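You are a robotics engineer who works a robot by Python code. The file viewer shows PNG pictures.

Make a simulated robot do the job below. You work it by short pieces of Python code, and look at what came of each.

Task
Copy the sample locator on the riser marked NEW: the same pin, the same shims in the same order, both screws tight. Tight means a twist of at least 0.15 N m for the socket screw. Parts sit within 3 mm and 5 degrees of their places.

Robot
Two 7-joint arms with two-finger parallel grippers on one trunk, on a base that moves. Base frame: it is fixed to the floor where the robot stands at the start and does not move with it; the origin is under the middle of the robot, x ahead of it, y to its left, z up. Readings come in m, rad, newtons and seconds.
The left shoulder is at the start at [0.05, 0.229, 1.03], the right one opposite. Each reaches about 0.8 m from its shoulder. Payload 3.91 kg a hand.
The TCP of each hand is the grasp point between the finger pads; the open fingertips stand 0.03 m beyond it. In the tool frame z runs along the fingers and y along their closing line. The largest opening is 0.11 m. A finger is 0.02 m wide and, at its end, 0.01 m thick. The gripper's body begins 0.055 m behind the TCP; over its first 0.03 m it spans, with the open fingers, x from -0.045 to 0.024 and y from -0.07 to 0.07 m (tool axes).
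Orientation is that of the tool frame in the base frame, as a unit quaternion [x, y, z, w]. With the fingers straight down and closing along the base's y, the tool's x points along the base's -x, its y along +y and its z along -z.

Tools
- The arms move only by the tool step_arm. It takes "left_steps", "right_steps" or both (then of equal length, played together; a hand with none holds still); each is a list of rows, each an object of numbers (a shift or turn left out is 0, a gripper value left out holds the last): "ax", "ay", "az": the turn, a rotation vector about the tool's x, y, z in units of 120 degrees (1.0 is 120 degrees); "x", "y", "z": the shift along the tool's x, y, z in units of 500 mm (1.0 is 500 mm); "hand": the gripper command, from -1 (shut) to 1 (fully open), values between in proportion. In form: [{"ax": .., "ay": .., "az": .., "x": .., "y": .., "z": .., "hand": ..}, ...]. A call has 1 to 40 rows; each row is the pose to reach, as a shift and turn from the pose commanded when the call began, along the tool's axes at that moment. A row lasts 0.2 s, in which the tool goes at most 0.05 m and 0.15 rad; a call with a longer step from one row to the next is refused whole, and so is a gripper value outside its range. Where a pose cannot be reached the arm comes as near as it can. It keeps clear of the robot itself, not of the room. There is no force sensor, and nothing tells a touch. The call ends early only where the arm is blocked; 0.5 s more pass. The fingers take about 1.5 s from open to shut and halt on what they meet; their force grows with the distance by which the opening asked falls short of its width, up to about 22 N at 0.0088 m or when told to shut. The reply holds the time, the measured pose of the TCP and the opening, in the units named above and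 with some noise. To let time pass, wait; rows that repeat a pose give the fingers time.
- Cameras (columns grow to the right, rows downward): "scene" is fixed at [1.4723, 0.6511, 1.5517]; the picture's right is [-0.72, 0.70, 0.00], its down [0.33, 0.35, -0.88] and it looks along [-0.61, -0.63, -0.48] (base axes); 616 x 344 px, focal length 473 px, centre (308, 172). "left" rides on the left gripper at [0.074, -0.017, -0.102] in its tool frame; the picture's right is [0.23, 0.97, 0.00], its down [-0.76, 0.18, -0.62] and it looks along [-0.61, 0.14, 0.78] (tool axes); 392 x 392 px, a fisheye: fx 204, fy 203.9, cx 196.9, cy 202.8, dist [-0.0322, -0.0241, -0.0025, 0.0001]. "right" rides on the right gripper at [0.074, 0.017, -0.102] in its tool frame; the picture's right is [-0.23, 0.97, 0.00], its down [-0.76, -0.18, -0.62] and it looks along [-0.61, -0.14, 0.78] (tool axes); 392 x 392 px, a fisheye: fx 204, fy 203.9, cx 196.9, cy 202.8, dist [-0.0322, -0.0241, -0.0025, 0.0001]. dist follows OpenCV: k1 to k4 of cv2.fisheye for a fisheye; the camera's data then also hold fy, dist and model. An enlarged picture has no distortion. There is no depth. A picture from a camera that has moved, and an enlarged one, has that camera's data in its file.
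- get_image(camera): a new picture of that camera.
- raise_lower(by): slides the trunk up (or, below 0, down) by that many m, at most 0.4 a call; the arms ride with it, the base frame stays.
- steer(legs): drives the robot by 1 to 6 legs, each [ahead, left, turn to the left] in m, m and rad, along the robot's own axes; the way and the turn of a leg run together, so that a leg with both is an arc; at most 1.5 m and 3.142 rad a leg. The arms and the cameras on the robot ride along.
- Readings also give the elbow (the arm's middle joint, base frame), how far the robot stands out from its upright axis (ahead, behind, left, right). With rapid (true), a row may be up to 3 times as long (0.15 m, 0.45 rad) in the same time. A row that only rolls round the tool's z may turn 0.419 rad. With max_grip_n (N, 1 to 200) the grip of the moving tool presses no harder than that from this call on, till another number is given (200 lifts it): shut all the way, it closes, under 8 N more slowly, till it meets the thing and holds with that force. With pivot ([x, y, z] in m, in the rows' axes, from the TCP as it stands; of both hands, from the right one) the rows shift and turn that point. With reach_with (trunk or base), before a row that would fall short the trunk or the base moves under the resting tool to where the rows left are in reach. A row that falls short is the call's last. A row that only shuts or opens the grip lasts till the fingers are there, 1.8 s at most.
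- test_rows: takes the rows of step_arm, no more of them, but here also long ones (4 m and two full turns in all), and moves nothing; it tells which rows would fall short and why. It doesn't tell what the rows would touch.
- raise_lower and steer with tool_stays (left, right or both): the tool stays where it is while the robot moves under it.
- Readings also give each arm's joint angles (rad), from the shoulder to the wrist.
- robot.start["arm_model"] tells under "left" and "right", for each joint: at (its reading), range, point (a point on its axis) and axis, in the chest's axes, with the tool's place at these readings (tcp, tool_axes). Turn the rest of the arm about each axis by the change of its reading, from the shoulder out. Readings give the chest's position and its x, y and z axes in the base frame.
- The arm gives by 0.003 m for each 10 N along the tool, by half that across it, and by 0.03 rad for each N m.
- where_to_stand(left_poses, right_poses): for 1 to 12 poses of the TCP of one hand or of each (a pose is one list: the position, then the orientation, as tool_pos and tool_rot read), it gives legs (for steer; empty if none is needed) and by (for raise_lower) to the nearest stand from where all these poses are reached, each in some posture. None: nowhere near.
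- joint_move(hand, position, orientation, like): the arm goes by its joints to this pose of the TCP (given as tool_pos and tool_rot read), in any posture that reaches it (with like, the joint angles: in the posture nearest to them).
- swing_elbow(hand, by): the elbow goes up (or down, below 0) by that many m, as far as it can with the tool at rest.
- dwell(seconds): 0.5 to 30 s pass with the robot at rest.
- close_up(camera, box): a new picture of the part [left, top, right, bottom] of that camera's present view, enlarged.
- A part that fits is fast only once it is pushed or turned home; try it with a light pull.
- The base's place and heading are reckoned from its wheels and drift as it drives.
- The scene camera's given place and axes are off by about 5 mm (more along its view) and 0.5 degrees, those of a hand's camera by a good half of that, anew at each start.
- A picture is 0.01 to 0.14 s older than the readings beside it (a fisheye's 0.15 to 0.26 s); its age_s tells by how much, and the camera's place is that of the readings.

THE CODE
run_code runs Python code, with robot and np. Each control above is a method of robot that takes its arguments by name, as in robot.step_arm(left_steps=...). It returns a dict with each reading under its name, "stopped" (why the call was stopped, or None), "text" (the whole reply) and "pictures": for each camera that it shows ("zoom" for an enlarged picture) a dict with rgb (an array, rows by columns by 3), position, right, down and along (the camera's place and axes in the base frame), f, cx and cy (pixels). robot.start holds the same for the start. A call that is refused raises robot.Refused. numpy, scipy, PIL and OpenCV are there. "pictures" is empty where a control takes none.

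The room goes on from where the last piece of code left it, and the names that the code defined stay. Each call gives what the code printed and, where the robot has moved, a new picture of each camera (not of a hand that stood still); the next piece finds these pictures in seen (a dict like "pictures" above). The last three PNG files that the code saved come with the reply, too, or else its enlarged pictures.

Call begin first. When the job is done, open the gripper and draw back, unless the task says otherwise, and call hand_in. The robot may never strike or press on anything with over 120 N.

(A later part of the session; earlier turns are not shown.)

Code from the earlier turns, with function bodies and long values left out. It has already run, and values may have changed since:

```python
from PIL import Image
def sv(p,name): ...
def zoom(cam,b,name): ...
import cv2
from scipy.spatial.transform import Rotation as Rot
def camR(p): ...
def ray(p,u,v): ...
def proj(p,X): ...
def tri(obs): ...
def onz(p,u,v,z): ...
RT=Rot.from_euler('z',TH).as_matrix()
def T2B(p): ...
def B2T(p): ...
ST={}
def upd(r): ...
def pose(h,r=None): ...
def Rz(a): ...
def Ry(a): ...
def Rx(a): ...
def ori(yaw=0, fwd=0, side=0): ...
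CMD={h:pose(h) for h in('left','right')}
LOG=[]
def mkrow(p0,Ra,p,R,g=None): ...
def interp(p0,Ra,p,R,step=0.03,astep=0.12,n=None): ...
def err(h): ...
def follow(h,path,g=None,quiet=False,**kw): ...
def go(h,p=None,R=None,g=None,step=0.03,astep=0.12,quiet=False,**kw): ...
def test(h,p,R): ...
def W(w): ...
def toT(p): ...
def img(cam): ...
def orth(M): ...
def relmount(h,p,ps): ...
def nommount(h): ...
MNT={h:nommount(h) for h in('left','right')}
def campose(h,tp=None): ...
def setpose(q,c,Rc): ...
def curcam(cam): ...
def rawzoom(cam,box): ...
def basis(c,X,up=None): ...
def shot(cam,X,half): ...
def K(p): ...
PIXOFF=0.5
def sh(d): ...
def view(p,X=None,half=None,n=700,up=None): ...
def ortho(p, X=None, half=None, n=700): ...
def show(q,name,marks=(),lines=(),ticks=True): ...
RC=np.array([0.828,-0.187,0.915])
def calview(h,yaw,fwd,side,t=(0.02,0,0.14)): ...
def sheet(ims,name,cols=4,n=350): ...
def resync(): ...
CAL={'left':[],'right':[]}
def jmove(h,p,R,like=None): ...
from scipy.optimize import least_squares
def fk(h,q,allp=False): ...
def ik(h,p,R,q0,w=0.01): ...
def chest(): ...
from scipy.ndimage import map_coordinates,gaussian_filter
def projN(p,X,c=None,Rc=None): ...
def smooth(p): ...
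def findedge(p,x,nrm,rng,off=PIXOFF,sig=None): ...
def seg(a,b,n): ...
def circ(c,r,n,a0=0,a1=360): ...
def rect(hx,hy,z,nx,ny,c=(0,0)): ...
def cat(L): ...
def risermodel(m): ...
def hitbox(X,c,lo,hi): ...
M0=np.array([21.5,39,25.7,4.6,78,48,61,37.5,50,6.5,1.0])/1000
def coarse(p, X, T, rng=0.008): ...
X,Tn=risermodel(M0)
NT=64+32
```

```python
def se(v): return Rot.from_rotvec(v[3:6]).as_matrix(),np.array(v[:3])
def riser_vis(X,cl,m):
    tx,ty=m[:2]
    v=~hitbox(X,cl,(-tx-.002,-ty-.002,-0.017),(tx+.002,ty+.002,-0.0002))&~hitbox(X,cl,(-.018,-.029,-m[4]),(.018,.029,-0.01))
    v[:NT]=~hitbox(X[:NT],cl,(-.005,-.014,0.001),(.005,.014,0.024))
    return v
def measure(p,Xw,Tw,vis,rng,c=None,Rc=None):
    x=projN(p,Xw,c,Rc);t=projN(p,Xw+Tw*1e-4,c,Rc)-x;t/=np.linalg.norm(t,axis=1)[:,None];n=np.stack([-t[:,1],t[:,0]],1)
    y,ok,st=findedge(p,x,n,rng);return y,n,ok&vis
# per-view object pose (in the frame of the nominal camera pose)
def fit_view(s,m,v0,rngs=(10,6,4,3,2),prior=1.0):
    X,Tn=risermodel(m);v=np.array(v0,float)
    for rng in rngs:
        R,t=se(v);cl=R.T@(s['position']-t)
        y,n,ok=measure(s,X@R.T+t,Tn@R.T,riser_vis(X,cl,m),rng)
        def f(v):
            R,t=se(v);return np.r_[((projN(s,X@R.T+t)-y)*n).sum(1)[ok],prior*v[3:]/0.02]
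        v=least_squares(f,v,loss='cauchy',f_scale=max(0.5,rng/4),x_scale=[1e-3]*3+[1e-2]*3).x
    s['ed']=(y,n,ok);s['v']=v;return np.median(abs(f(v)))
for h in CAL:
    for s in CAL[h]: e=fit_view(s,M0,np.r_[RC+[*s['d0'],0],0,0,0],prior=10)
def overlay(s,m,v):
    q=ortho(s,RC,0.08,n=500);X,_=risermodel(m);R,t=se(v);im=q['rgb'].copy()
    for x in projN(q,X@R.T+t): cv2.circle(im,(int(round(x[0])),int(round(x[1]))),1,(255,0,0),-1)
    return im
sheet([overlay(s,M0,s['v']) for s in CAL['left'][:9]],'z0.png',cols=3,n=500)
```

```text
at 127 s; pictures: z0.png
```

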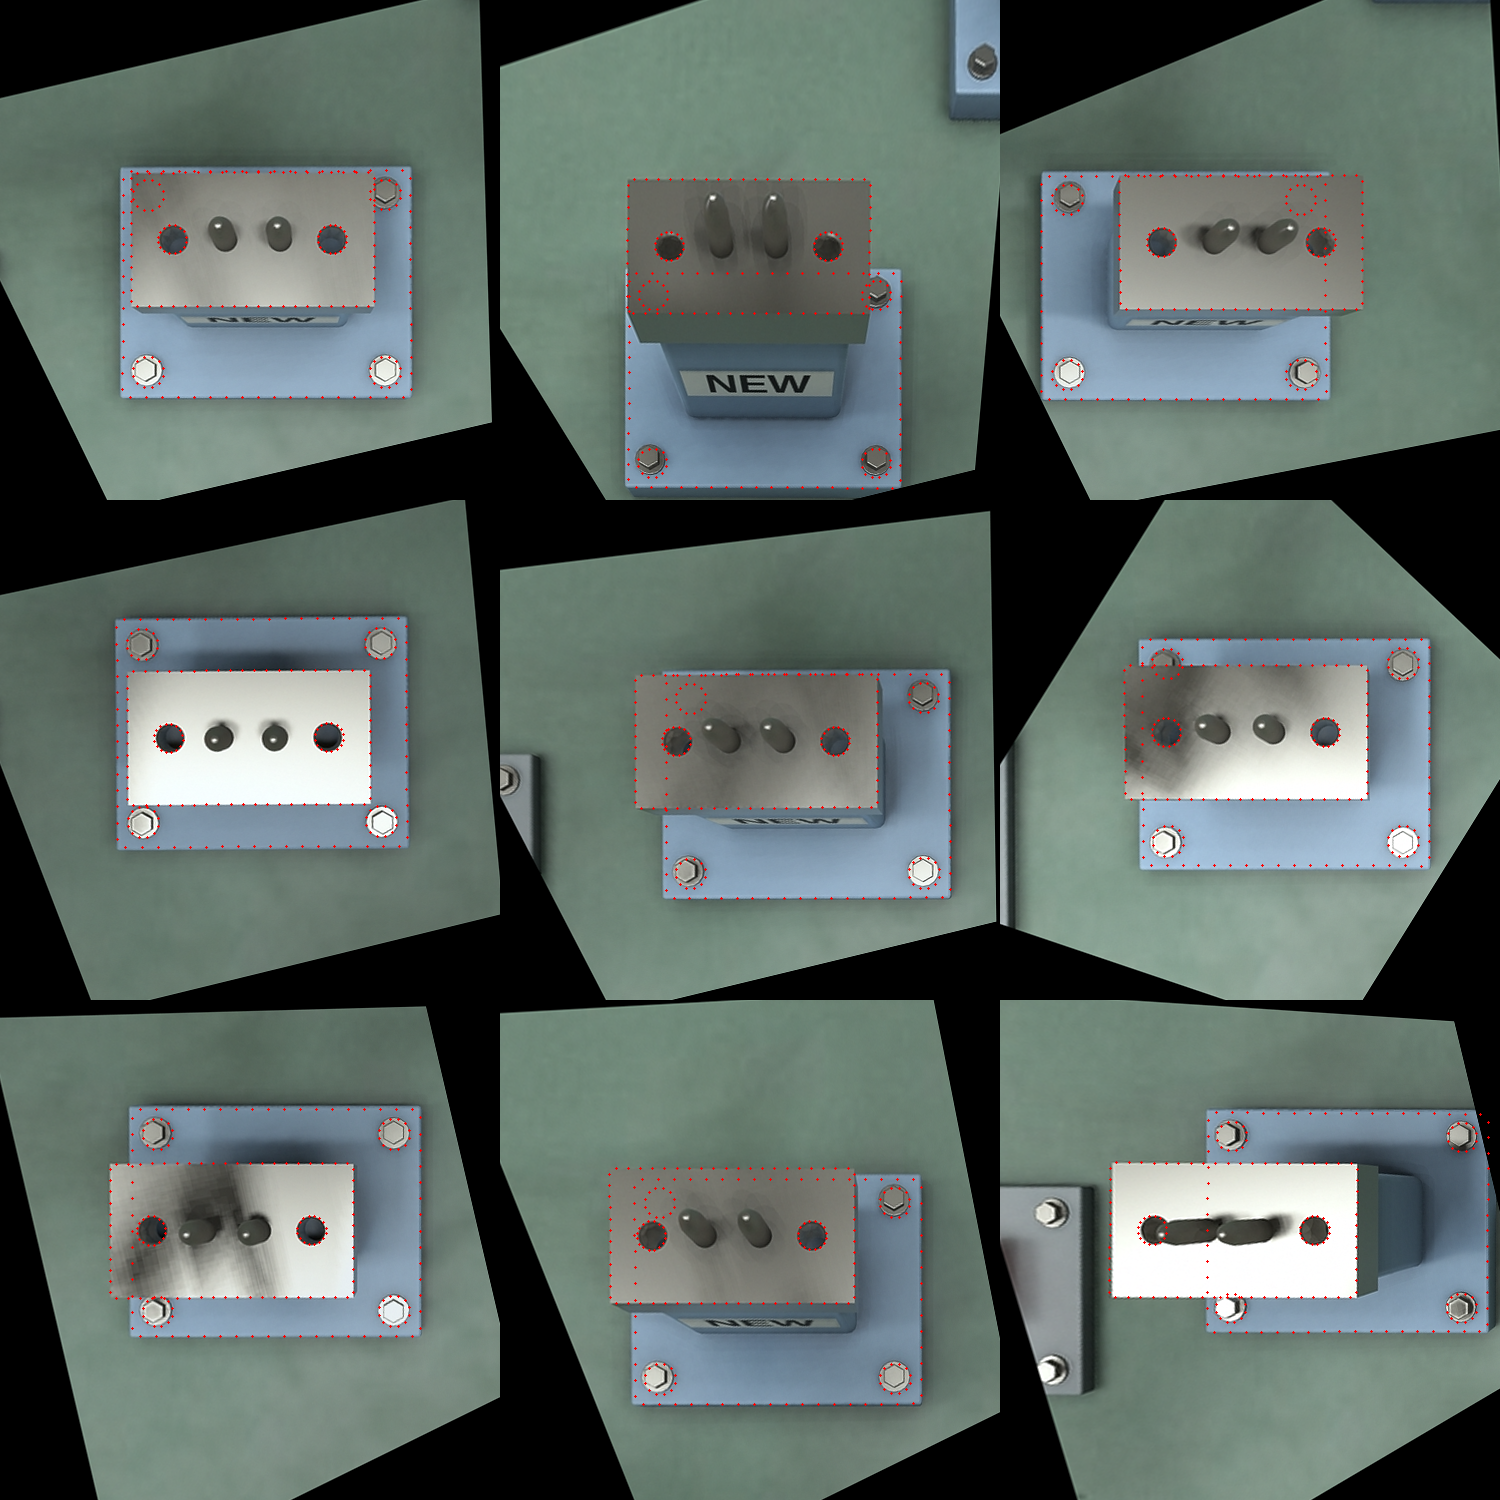

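```python
from scipy.sparse import lil_matrix
NOM={h:nommount(h) for h in('left','right')}
VS=[(hi,h,s) for hi,h in enumerate(('left','right')) for s in CAL[h]]
def unpack(z):
    return z[:11],[z[11+12*i:17+12*i] for i in(0,1)],[z[17+12*i:23+12*i] for i in(0,1)],z[35:].reshape(-1,6)
def viewcam(h,s,dm,dv):
    p,R=s['tool'];p=p+dv[:3];R=Rot.from_rotvec(dv[3:]).as_matrix()@R
    t,Rm=NOM[h];return p+R@(t+dm[:3]),R@Rot.from_rotvec(dm[3:]).as_matrix()@Rm
SP,SR=0.0005,0.002
def bares(z):
    m,dm,ob,dv=unpack(z);X,_=risermodel(m);out=[]
    for k,(hi,h,s) in enumerate(VS):
        R,t=se(ob[hi]);c,Rc=viewcam(h,s,dm[hi],dv[k]);y,n,ok=s['ed']
        e=((projN(s,X@R.T+t,c,Rc)-y)*n).sum(1)[ok]
        e=np.sign(e)*np.sqrt(np.log1p((e/FS)**2))*FS/0.7
        out.append(np.r_[e,dv[k,:3]/SP,dv[k,3:]/SR])
    out.append(np.r_[dm[0][:3]/0.005,dm[0][3:]/0.01,dm[1][:3]/0.005,dm[1][3:]/0.01,(m-M0)/0.005])
    return out
def runba(z):
    o=bares(z);Sp=lil_matrix((sum(map(len,o)),len(z)),dtype=int);i=0
    for k,(hi,h,s) in enumerate(VS):
        n=len(o[k]);Sp[i:i+n,:11]=1;Sp[i:i+n,11+12*hi:23+12*hi]=1;Sp[i:i+n,35+6*k:41+6*k]=1;i+=n
    Sp[i:,:35]=1
    from scipy.optimize._numdiff import approx_derivative
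    F=lambda z:np.concatenate(bares(z));lam=1e-4;r=F(z)
    for it in range(25):
        J=approx_derivative(F,z,method='2-point',abs_step=1e-7,sparsity=Sp).toarray();A=J.T@J
        while True:
            d=-np.linalg.solve(A+lam*np.diag(np.diag(A))*1e-3,J.T@r);r2=F(z+d)
            if r2@r2<r@r or lam>1e6: break
            lam*=10
        done=r@r-r2@r2<0.05;z=z+d;r=r2;lam/=5
        if done: break
    return z,np.sqrt(np.diag(np.linalg.inv(A))),r@r/len(r)
z=np.r_[M0,np.zeros(6),RC+[.002,.004,0],np.zeros(3),np.zeros(6),RC+[.001,.003,0],np.zeros(3),np.zeros(6*len(VS))]
for FS,rng in[(10,None),(2,3),(1,2),(0.7,2)]:
    if rng:
        m,dm,ob,dv=unpack(z);X,Tn=risermodel(m)
        for k,(hi,h,s) in enumerate(VS):
            R,t=se(ob[hi]);c,Rc=viewcam(h,s,dm[hi],dv[k]);s['ed']=measure(s,X@R.T+t,Tn@R.T,riser_vis(X,R.T@(c-t),m),rng,c,Rc)
    z,sd,cost=runba(z);print(cost)
m,dm,ob,dv=unpack(z)
print('model',m*1000)
for i in(0,1): print('mount',dm[i][:3]*1000,np.degrees(dm[i][3:]),'sd',sd[11+12*i:14+12*i]*1000,np.degrees(sd[14+12*i:17+12*i]),'\n obj',ob[i][:3],np.degrees(ob[i][3:]))
print(np.c_[dv[:,:3]*1000,np.degrees(dv[:,3:])].round(2))
```

```text
0.5386013923785168
0.41985370291002666
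0.20854734701581382
0.1644483001122429
model [22.045  40.0744 26.0342  4.6764 77.4989 49.8464 62.8496 38.0696 51.106   6.4356  2.4713]
mount [ 2.4466  1.8416 -2.4879] [-0.4733  0.0868 -0.297 ] sd [0.2334 0.2161 0.8185] [0.0366 0.039  0.1164] 
 obj [ 0.83   -0.1822  0.9099] [0.2824 0.0572 0.3714]
mount [-1.4233 -1.8368 -0.9409] [ 0.2387 -0.2338 -0.2568] sd [0.2256 0.2099 0.816 ] [0.0364 0.0385 0.1149] 
 obj [ 0.8287 -0.1842  0.9107] [-0.0566 -0.0056  0.3697]
[[-0.28  0.53 -0.42  0.13 -0.04  0.06]
 [-0.22 -0.09 -0.   -0.16  0.    0.01]
 [ 0.55 -0.32  0.6  -0.24 -0.05  0.11]
 [ 0.13 -0.3   0.11 -0.14 -0.09 -0.16]
 [ 0.26  0.71 -0.36  0.03  0.11 -0.07]
 [ 0.48  0.44  0.26  0.14  0.13  0.05]
 [ 0.28 -0.27 -0.17  0.08  0.01  0.06]
 [ 0.17  0.33 -0.08  0.01 -0.08 -0.03]
 [-0.04 -0.47 -0.36 -0.07 -0.11  0.12]
 [-0.46  0.43  0.46 -0.12  0.01  0.12]
 [ 0.15  0.44  0.1   0.17 -0.   -0.11]
 [-0.21 -0.57 -0.2  -0.07 -0.08 -0.17]
 [-0.15 -0.68  0.07  0.14  0.12  0.  ]
 [ 0.19 -0.11  0.12  0.03  0.03 -0.03]
 [-0.24  0.18 -0.03  0.02  0.04  0.02]
 [-0.58 -0.21 -0.09  0.07  0.05 -0.03]
 [ 0.15 -0.64 -0.7  -0.11 -0.08 -0.07]
 [ 0.48 -0.36 -0.73  0.05 -0.01 -0.12]
 [ 0.12 -0.59  0.59 -0.01 -0.09  0.08]
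 [ 0.38  0.83  0.03  0.07  0.01  0.  ]
 [-0.34 -0.44 -0.28 -0.04  0.09  0.1 ]
 [-0.    0.06  0.03 -0.07 -0.19 -0.11]
 [ 0.37  0.5   0.02 -0.05 -0.08  0.04]
 [ 0.12 -0.19  0.09  0.09  0.05  0.11]
 [ 0.15 -0.03 -0.03  0.02 -0.09 -0.  ]
 [-0.44 -0.04  0.3   0.04  0.22  0.15]
 [-0.02 -0.39 -0.28 -0.02  0.08  0.03]
 [-0.09  0.33  0.14  0.03 -0.19  0.03]
 [-0.52  0.13 -0.11 -0.04  0.04 -0.05]
 [-0.04  0.04  0.16  0.05  0.05 -0.04]
 [ 0.19  0.73  0.58  0.08  0.05 -0.1 ]
 [-0.49  0.1   0.18 -0.    0.11 -0.02]]
at 127 s; pictures: none, as the robot has not moved
```

```python
for i,h in enumerate(('left','right')):
    MNT[h]=(NOM[h][0]+dm[i][:3],Rot.from_rotvec(dm[i][3:]).as_matrix()@NOM[h][1])
RM=m.copy();RC=np.array([0.829,-0.184,0.910])
GF={h:(np.eye(3),np.zeros(3)) for h in('left','right')}  # work frame = G * T frame
def reframe(h,v):
    R,t=se(v);A=R.T;b=RC-A@t
    CMD[h]=(A@CMD[h][0]+b,A@CMD[h][1]);GF[h]=(A@GF[h][0],A@GF[h][1]+b)
for i,h in enumerate(('left','right')): reframe(h,ob[i])
def pose(h,r=None):
    r=r or ST;A,b=GF[h]
    return A@B2T(r[h+'_tool_pos'])+b, A@RT.T@Rot.from_quat(r[h+'_tool_rot']).as_matrix()
# the right frame is the reference for readings: both hands' readings use the mean correction
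res={h:np.mean([ (l[2][0]-l[1][0]) for l in [x for x in LOG if x[0]==h][-17:]],0) for h in('left','right')};print(res)
def tool2w(h,x): return CMD[h][0]+np.asarray(x,float)@CMD[h][1].T
def tipbox(h,w,zt=0.03):
    L=[]
    for s in(-1,1):
        L.append(tool2w(h,[[-.01,s*w/2,zt],[.01,s*w/2,zt],[.01,s*(w/2+.01),zt],[-.01,s*(w/2+.01),zt],[-.01,s*w/2,zt]]))
        L.append(tool2w(h,[[.01,s*w/2,zt],[.01,s*w/2,-0.02]]));L.append(tool2w(h,[[-.01,s*w/2,zt],[-.01,s*w/2,-0.02]]))
    return L
def grip(h,w,n=1,**kw):
    r=upd(robot.step_arm(**{h+'_steps':[dict(hand=float(np.clip(W(w),-1,1)))]*n},**kw));print(h,'width',ST[h+'_grip_width']);return r
grip('left',0.02);grip('right',0.02);upd(robot.dwell(seconds=0.5))
for i,h in enumerate(('left','right')):
    s=shot(h,tool2w(h,[0,0,0.015]),0.04);show(view(s,up=CMD[h][1][:,0]),f'z{i}.png',lines=tipbox(h,ST[h+'_grip_width']))
```

```text
{'left': array([-0.0013, -0.0009,  0.0005]), 'right': array([ 0.0002,  0.0004, -0.0003])}
left width 0.0201
right width 0.0203
at 131 s; pictures: scene, right, left, z0.png, z1.png
```

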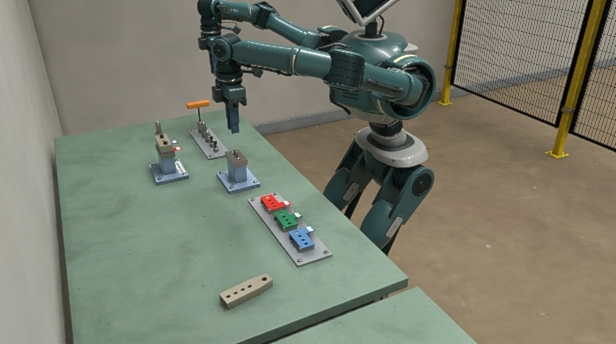

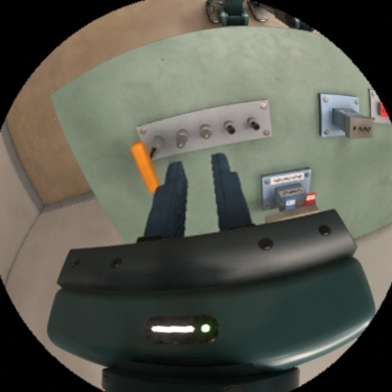

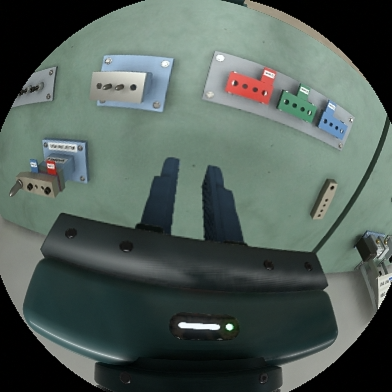

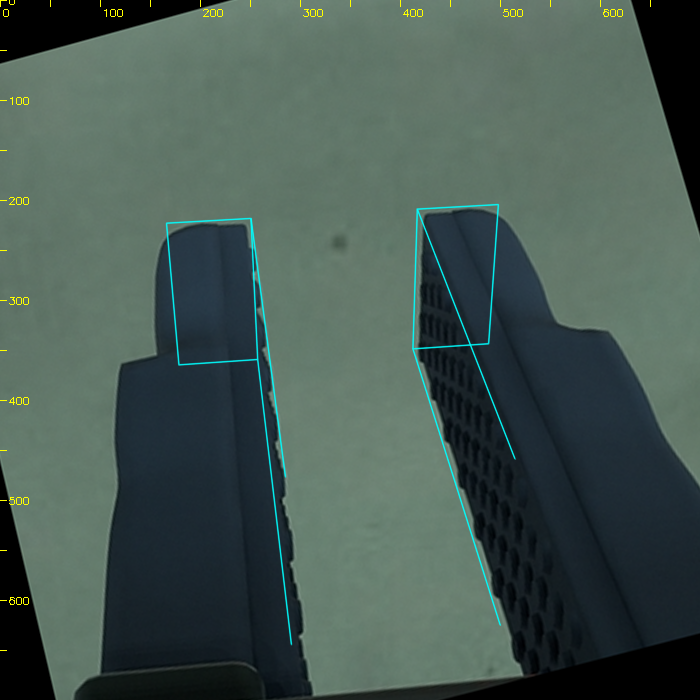

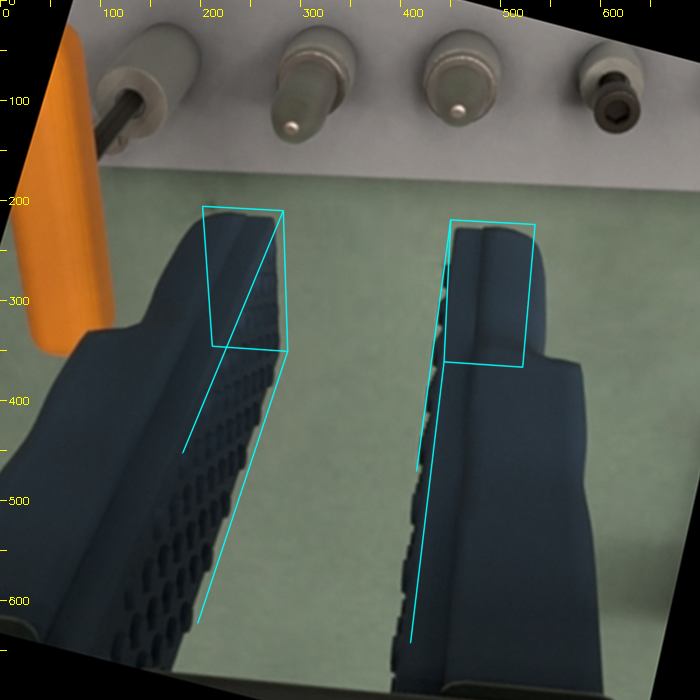

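```python
grip('left',0.11);grip('right',0.11)
def look(h,p,R,**kw):
    tx=test(h,p,R)
    if 'every row' not in tx: print(tx);return False
    go(h,p,R,**kw);upd(robot.dwell(seconds=0.5));return True
look('right',[0.80,-0.42,1.08],ori(0,20))
look('right',[0.93,-0.37,1.06],ori(0,30))
sa1=shot('right',[1.01,-0.37,0.94],0.075);A=show(view(sa1),'z0.png')
look('right',[0.80,-0.50,1.08],ori(0,30))
look('right',[0.76,-0.50,1.00],ori(0,35))
tp1=shot('right',[0.83,-0.43,0.86],0.06);B_=show(view(tp1),'z1.png')
tp2=shot('right',[0.83,-0.53,0.87],0.06);C=show(view(tp2),'z2.png')
tp3=shot('right',[0.83,-0.60,0.92],0.09)
sa2=shot('right',[1.01,-0.37,0.94],0.075)
```

```text
left width 0.1101
right width 0.1097
right at [ 0.8  -0.42  1.08] err mm [-0.3 -0.6  0.2] deg [-0.01  0.1   0.41] w 0.1097 j [2.176, 1.033, -1.843, 2.004, -1.47, 1.471, -2.203]
right at [ 0.93 -0.37  1.06] err mm [1.6 0.5 0.4] deg [ 0.11  0.03 -0.  ] w 0.1097 j [2.0, 0.714, -1.859, 1.627, -1.667, 1.225, -2.206]
right at [ 0.8  -0.5   1.08] err mm [ 2.1  0.3 -1.5] deg [ 0.11  0.03 -0.  ] w 0.1097 j [2.171, 1.312, -1.834, 2.077, -1.646, 1.391, -2.377]
right at [ 0.76 -0.5   1.  ] err mm [ 0.3  0.4 -0.5] deg [ 0.26 -0.04 -0.06] w 0.1097 j [2.018, 1.527, -1.911, 2.339, -1.939, 1.218, -2.264]
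at 142 s; pictures: scene, right, left, z0.png, z1.png, z2.png
```

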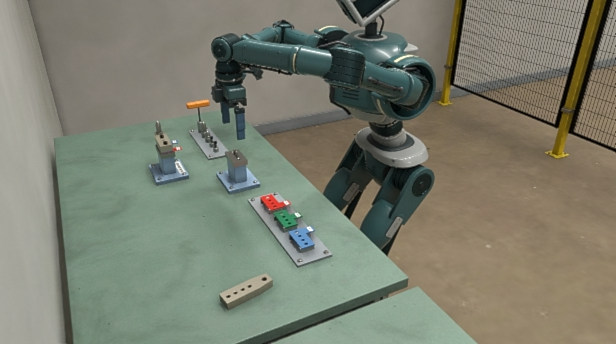

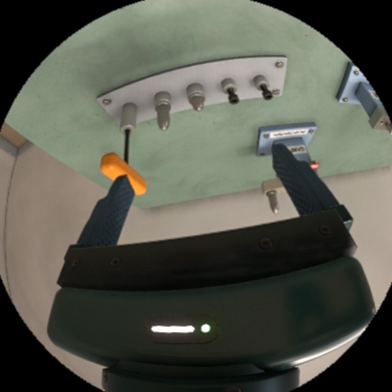

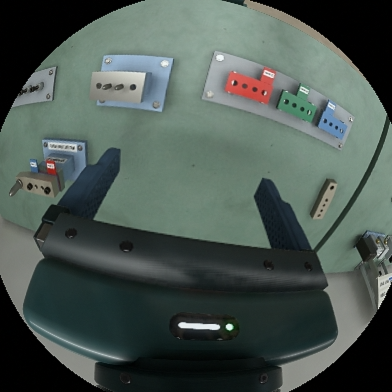

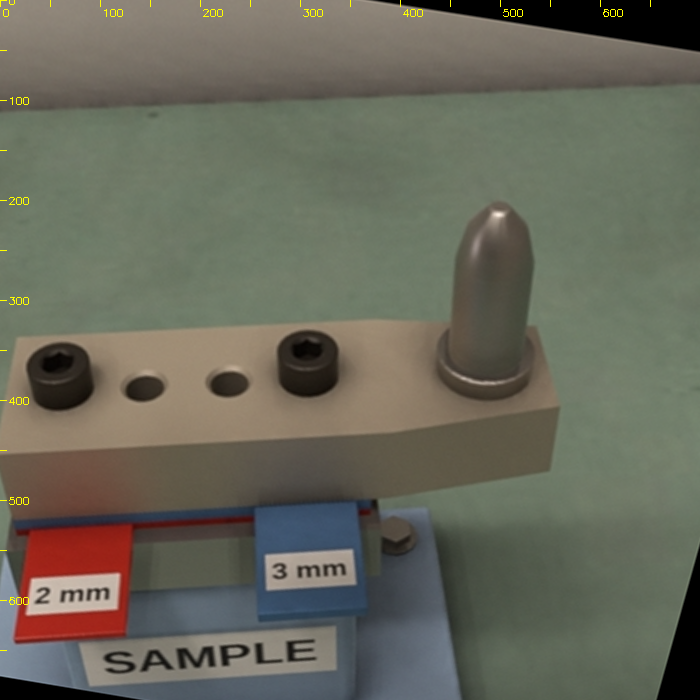

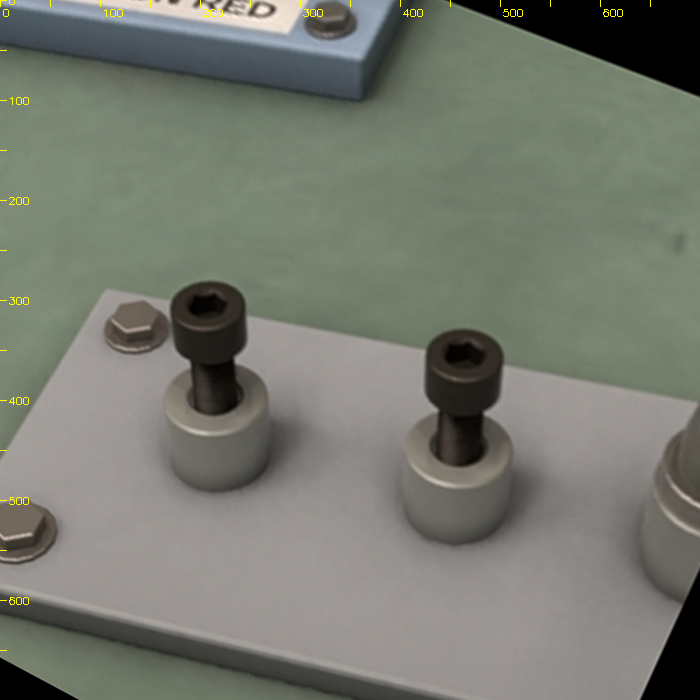

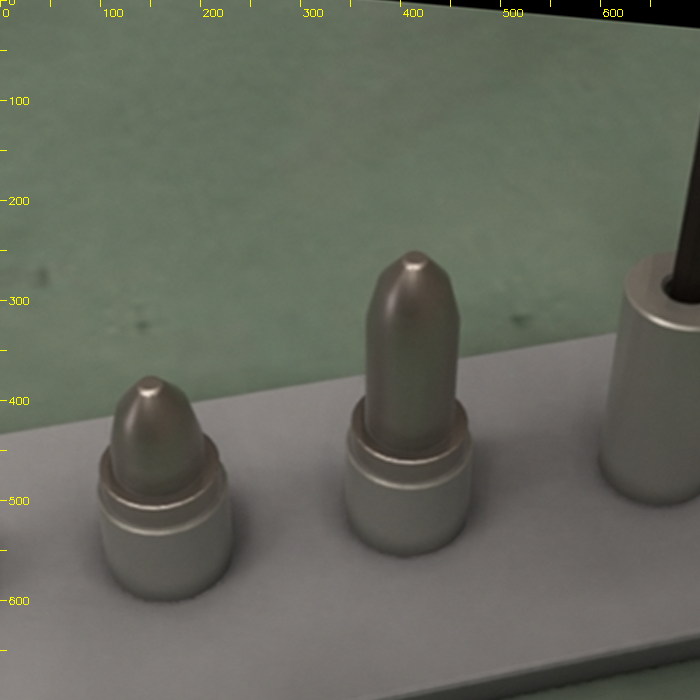

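```python
def plane(p,O,ex,ey,half,n=700):
    # metric picture of the plane through O; right is ex, up is ey
    O,ex,ey=[np.asarray(a,float) for a in(O,ex,ey)];s=2*half/n
    A=np.c_[ex*s,-ey*s,O-ex*half+ey*half-p['position']]
    H=sh(-PIXOFF)@K(p)@camR(p).T@A
    im=cv2.warpPerspective(np.asarray(p['rgb'],np.uint8),H,(n,n),flags=cv2.INTER_CUBIC|cv2.WARP_INVERSE_MAP)
    return dict(rgb=im,O=O,ex=ex,ey=ey,half=half,n=n,src=p,H=np.linalg.inv(A))
def ppx(q,X):
    x=q['H']@(np.asarray(X,float)-q['src']['position']);return x[:2]/x[2]
def pshow(q,name=None,grid=0.01,lines=(),marks=(),gain=1.0,absl=True):
    im=np.clip(255*(q['rgb']/255.)**(1/gain),0,255).astype(np.uint8).copy();n=q['n'];s=2*q['half']/n;ov=im.copy()
    ox=q['O']@q['ex'] if absl else 0;oy=q['O']@q['ey'] if absl else 0
    if grid:
        for k in range(int(np.ceil((ox-q['half'])/grid)),int((ox+q['half'])/grid)+1):
            x=int(round(n/2+(k*grid-ox)/s));cv2.line(ov,(x,0),(x,n),(255,255,0),1)
        for k in range(int(np.ceil((oy-q['half'])/grid)),int((oy+q['half'])/grid)+1):
            y=int(round(n/2-(k*grid-oy)/s));cv2.line(ov,(0,y),(n,y),(255,255,0),1)
        im=cv2.addWeighted(im,0.75,ov,0.25,0)
        for k in range(int(np.ceil((ox-q['half'])/grid)),int((ox+q['half'])/grid)+1):
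            x=int(round(n/2+(k*grid-ox)/s));cv2.putText(im,'%d'%round(k*grid*1000),(x+2,12),0,0.38,(255,255,0),1)
        for k in range(int(np.ceil((oy-q['half'])/grid)),int((oy+q['half'])/grid)+1):
            y=int(round(n/2-(k*grid-oy)/s));cv2.putText(im,'%d'%round(k*grid*1000),(2,y-2),0,0.38,(255,255,0),1)
    for L in lines:
        pts=np.array([ppx(q,m) for m in L]);cv2.polylines(im,[np.round(pts*16).astype(np.int32)],False,(0,255,255),1,cv2.LINE_AA,4)
    for m in marks:
        x=ppx(q,m);cv2.drawMarker(im,(int(round(x[0])),int(round(x[1]))),(255,0,255),cv2.MARKER_CROSS,9,1)
    if name: Image.fromarray(im).save(name)
    return im
def row(ims,name): Image.fromarray(np.hstack(ims)).save(name)
def top(p,O,half,n=700): return plane(p,O,[0,-1,0],[1,0,0],half,n)
def front(p,O,half,n=700): return plane(p,O,[0,-1,0],[0,0,1],half,n)
look('right',[0.80,-0.48,1.07],ori(0,15))
look('right',[0.90,-0.44,1.05],ori(0,0))
tt1=shot('right',[0.83,-0.43,0.86],0.045);tt2=shot('right',[0.83,-0.53,0.86],0.05)
look('right',[0.90,-0.605,1.06],ori(0,0))
tt3=shot('right',[0.83,-0.61,0.96],0.06)
row([pshow(top(tt1,[0.83,-0.43,0.862],0.04)),pshow(front(tp1,[0.829,-0.43,0.85],0.04))],'z0.png')
row([pshow(top(tt2,[0.83,-0.52,0.85],0.05)),pshow(front(tp2,[0.829,-0.52,0.86],0.05))],'z1.png')
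row([pshow(top(tt3,[0.83,-0.60,0.97],0.06)),pshow(front(tp3,[0.829,-0.60,0.91],0.1))],'z2.png')
```

```text
right at [ 0.8  -0.48  1.07] err mm [ 0.9 -0.7 -0.8] deg [ 0.18  0.04 -0.15] w 0.1097 j [2.136, 1.147, -1.847, 1.915, -1.452, 1.532, -2.395]
right at [ 0.9  -0.44  1.05] err mm [ 0.3 -0.2 -0.9] deg [ 0.06  0.01 -0.15] w 0.1097 j [1.97, 0.688, -1.878, 1.267, -1.265, 1.621, -2.602]
right hand would fall short: row 4 (row 4: joint 7 at its end (1 is at the shoulder); short by 0.006 m and 0.0 rad; another posture of the arm reaches the last pose; with reach_with the robot looks for a place from which the rows are in reach)
at 145 s; pictures: scene, right, z0.png, z1.png, z2.png
```

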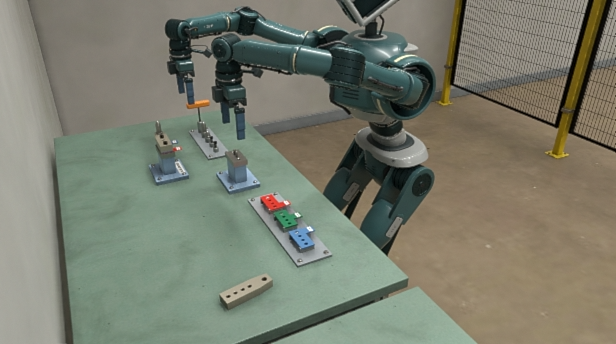

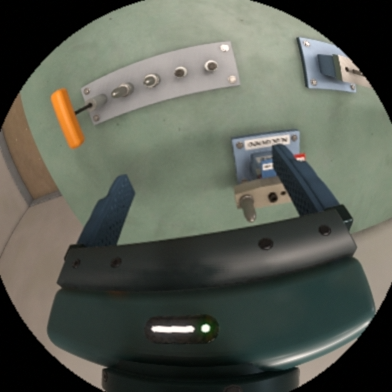

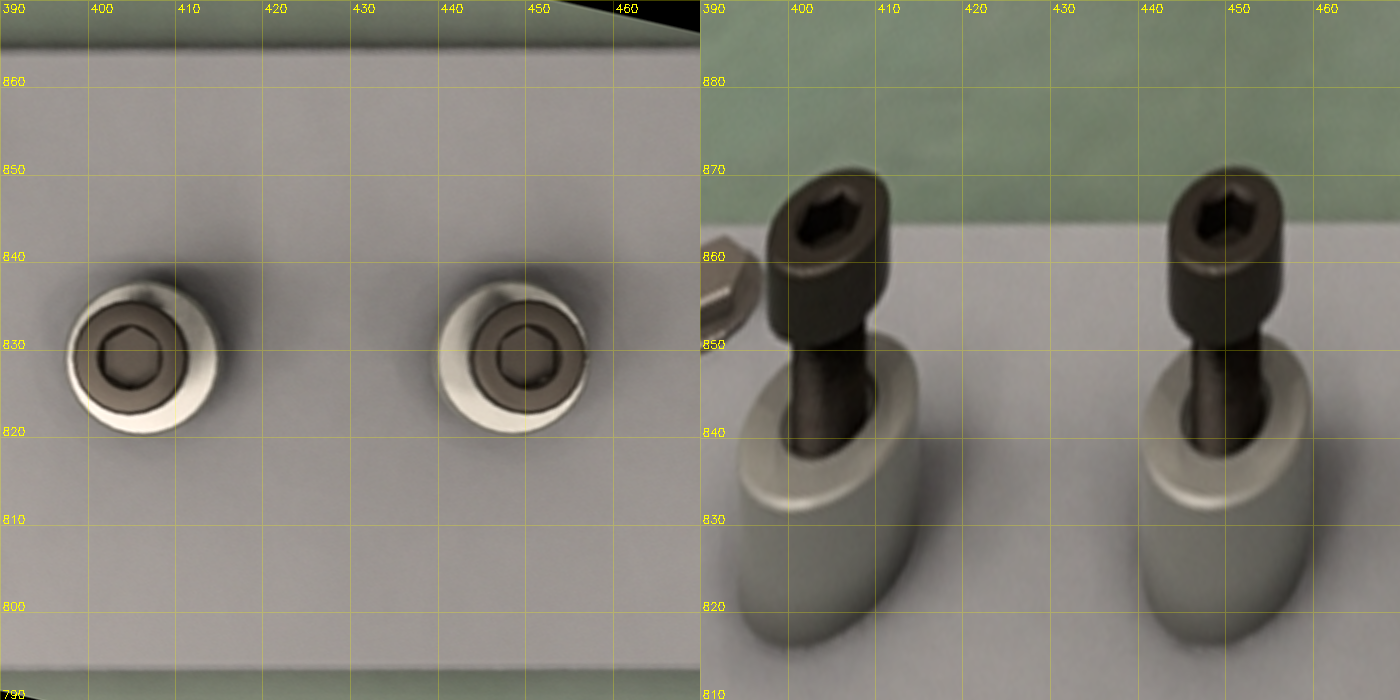

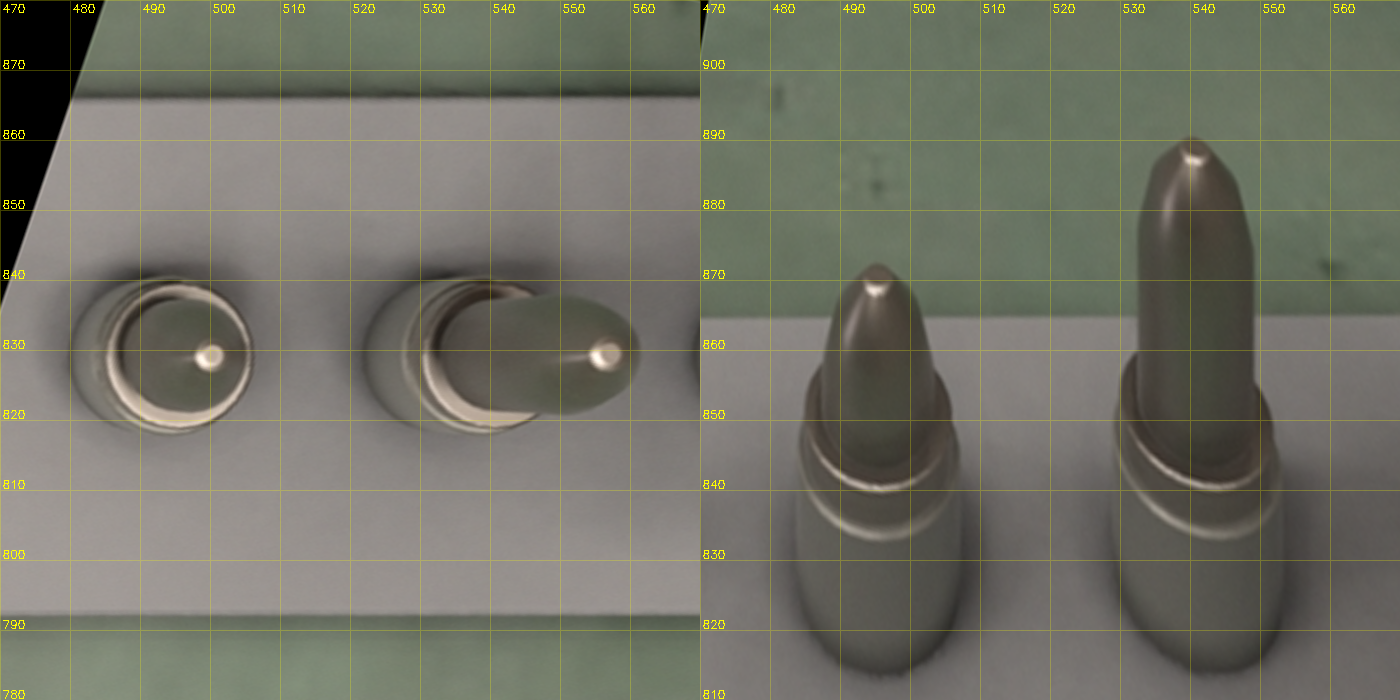

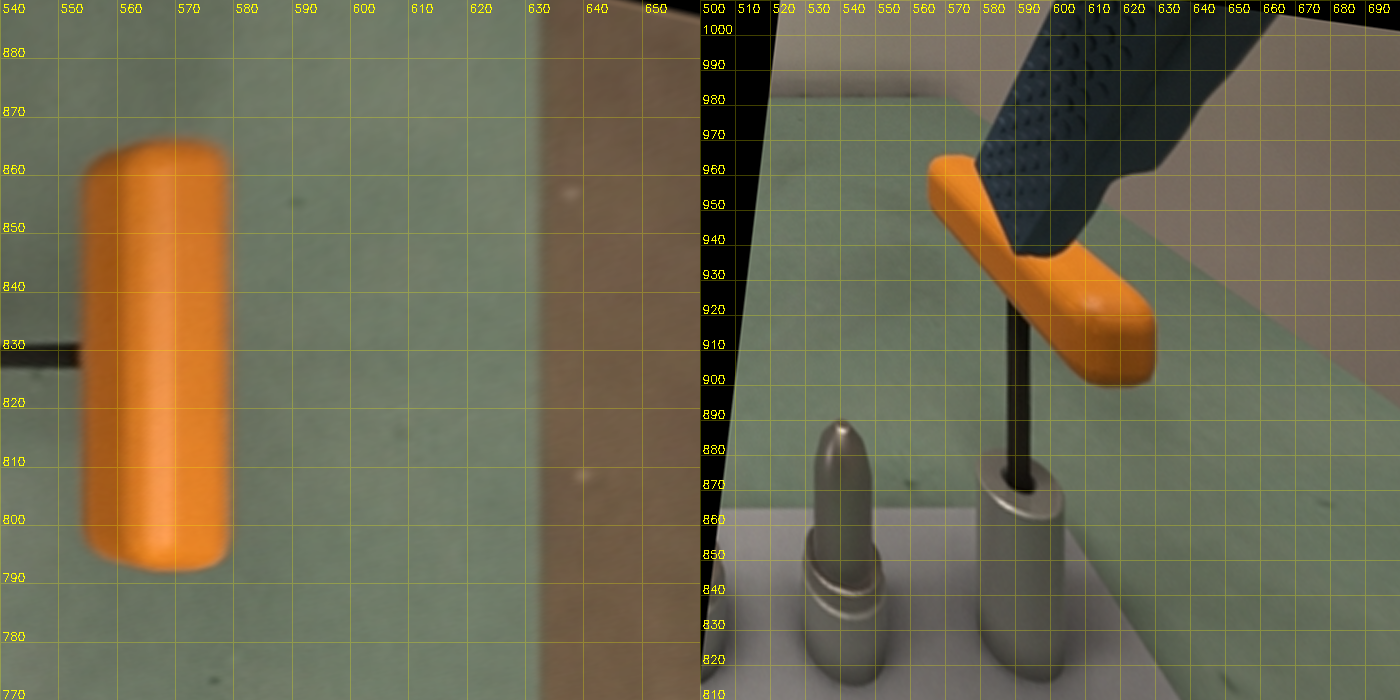

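```python
sa3=shot('right',[1.01,-0.38,0.94],0.07)
look('right',[0.90,-0.37,1.08],ori(0,10))
sa4=shot('right',[1.01,-0.37,0.94],0.085)
V4=view(sa4);V1=view(sa1);V3=view(sa3)
show(V4,'z0.png');show(V3,'z1.png')
sc=shot('scene',[1.01,-0.37,0.94],0.075);show(view(sc),'z2.png')
```

```text
right at [ 0.9  -0.37  1.08] err mm [ 0.4 -2.9  0.5] deg [-0.07 -0.11 -0.23] w 0.1097 j [2.046, 0.623, -1.859, 1.419, -1.316, 1.504, -2.391]
at 147 s; pictures: scene, right, z0.png, z1.png, z2.png
```

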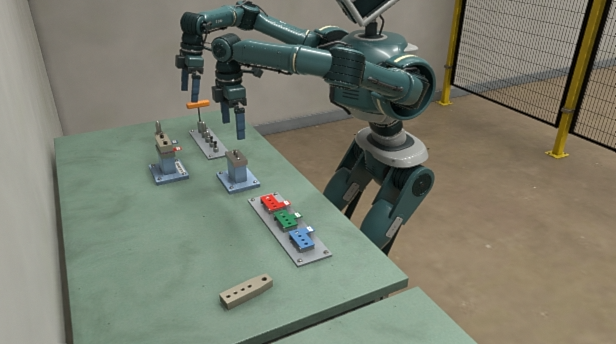

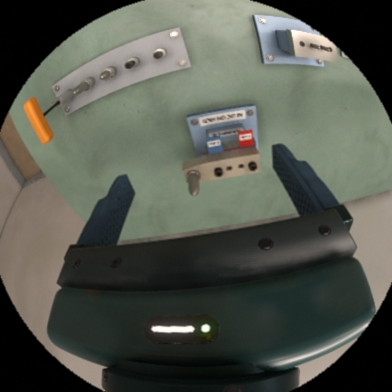

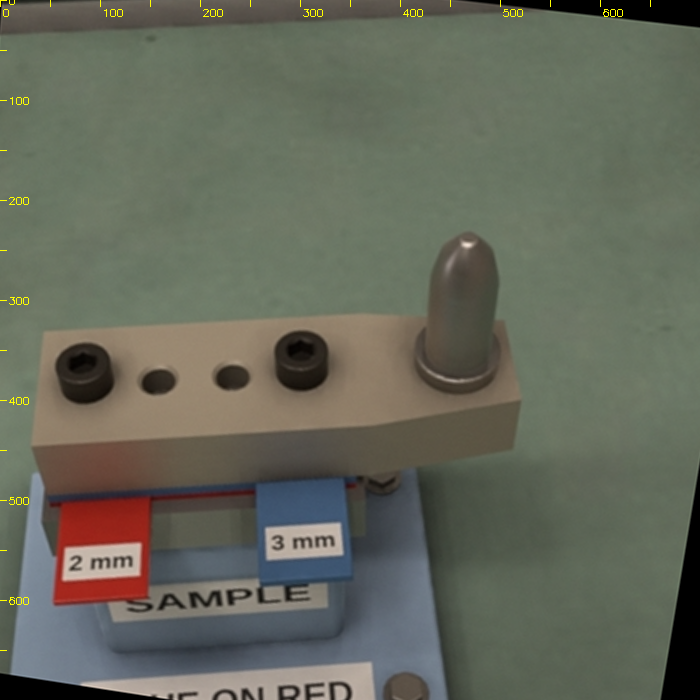

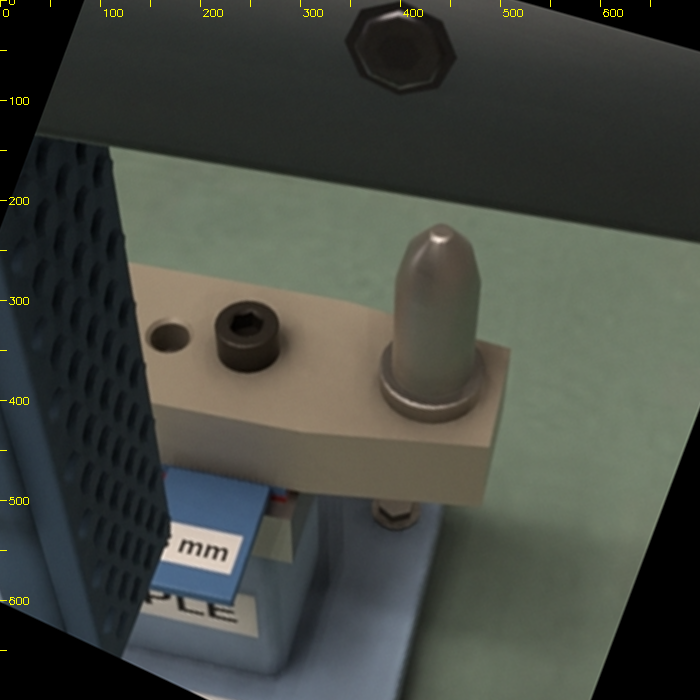

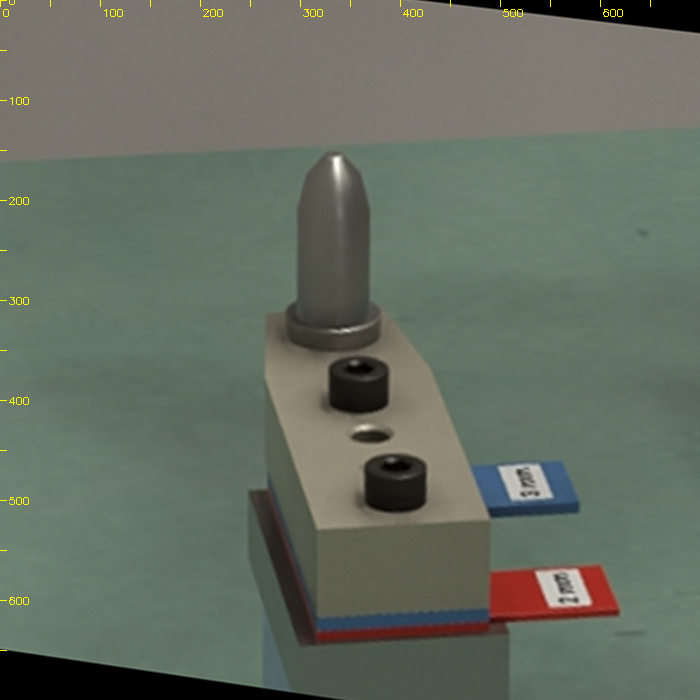

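```python
print('tip',tri([(V1,499,208),(V4,468,239),(V3,441,232)]))
print('nose near',tri([(V1,560,406),(V4,521,400),(V3,490,445)]),'nose far',tri([(V1,537,326),(V4,505,321),(V3,510,349)]))
print('nose bottom',tri([(V1,550,469),(V4,513,447),(V3,483,505)]))
print('hole',tri([(V1,228,382),(V4,231,376),(V3,168,335)]))
print('screw top',tri([(V1,307,349),(V4,301,348),(V3,247,321)]))
go('right',[0.78,-0.50,1.10],ori(0))
look('left',[0.86,0.01,1.00],ori(0))
r1=shot('left',[0.80,0.0,0.84],0.055);g1=shot('left',[0.80,0.1,0.84],0.055)
look('left',[0.86,0.20,1.00],ori(0))
b1=shot('left',[0.80,0.19,0.84],0.055);k1=shot('left',[0.98,0.29,0.84],0.08);r2=shot('left',[0.80,0.0,0.84],0.055)
look('left',[0.76,0.10,0.98],ori(0,30))
r3=shot('left',[0.80,0.0,0.84],0.055);b3=shot('left',[0.80,0.19,0.84],0.055)
row([pshow(top(r1,[0.80,0.0,0.84],0.05)),pshow(top(r3,[0.80,0.0,0.84],0.05))],'z0.png')
row([pshow(top(b1,[0.80,0.19,0.84],0.05)),pshow(top(b3,[0.80,0.19,0.84],0.05))],'z1.png')
pshow(top(k1,[0.98,0.29,0.84],0.08),'z2.png')
```

```text
tip (array([ 1.0076, -0.3972,  0.9777]), [0.0016, 0.0013, 0.0008])
nose near (array([ 0.9951, -0.4113,  0.9356]), [0.0018, 0.0014, 0.0011]) nose far (array([ 1.0194, -0.4111,  0.937 ]), [0.0017, 0.0013, 0.0009])
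nose bottom (array([ 0.9952, -0.4114,  0.9162]), [0.0018, 0.0014, 0.0007])
hole (array([ 1.0083, -0.342 ,  0.9351]), [0.0017, 0.0012, 0.0008])
screw top (array([ 1.0089, -0.3593,  0.943 ]), [0.0017, 0.0011, 0.0009])
right at [ 0.78 -0.5   1.1 ] err mm [ 0.  -0.9 -1. ] deg [ 0.32 -0.19 -0.03] w 0.1097 j [2.206, 1.079, -1.873, 1.726, -1.239, 1.78, -2.506]
left at [0.86 0.01 1.  ] err mm [ 1.3 -0.1 -0.8] deg [-0.22  0.3  -0.04] w 0.1101 j [1.911, 0.613, -1.874, 1.527, -1.286, 1.487, -2.278]
left at [0.86 0.2  1.  ] err mm [-0.6  0.8 -0.1] deg [-0.33  0.28 -0.04] w 0.1101 j [1.955, 0.976, -1.937, 1.445, -1.353, 1.559, -2.709]
left at [0.76 0.1  0.98] err mm [-0.4 -2.8  0.4] deg [-0.41 -0.09 -0.19] w 0.1101 j [1.97, 1.271, -1.929, 2.367, -1.951, 1.272, -1.977]
at 154 s; pictures: scene, right, left, z0.png, z1.png, z2.png
```

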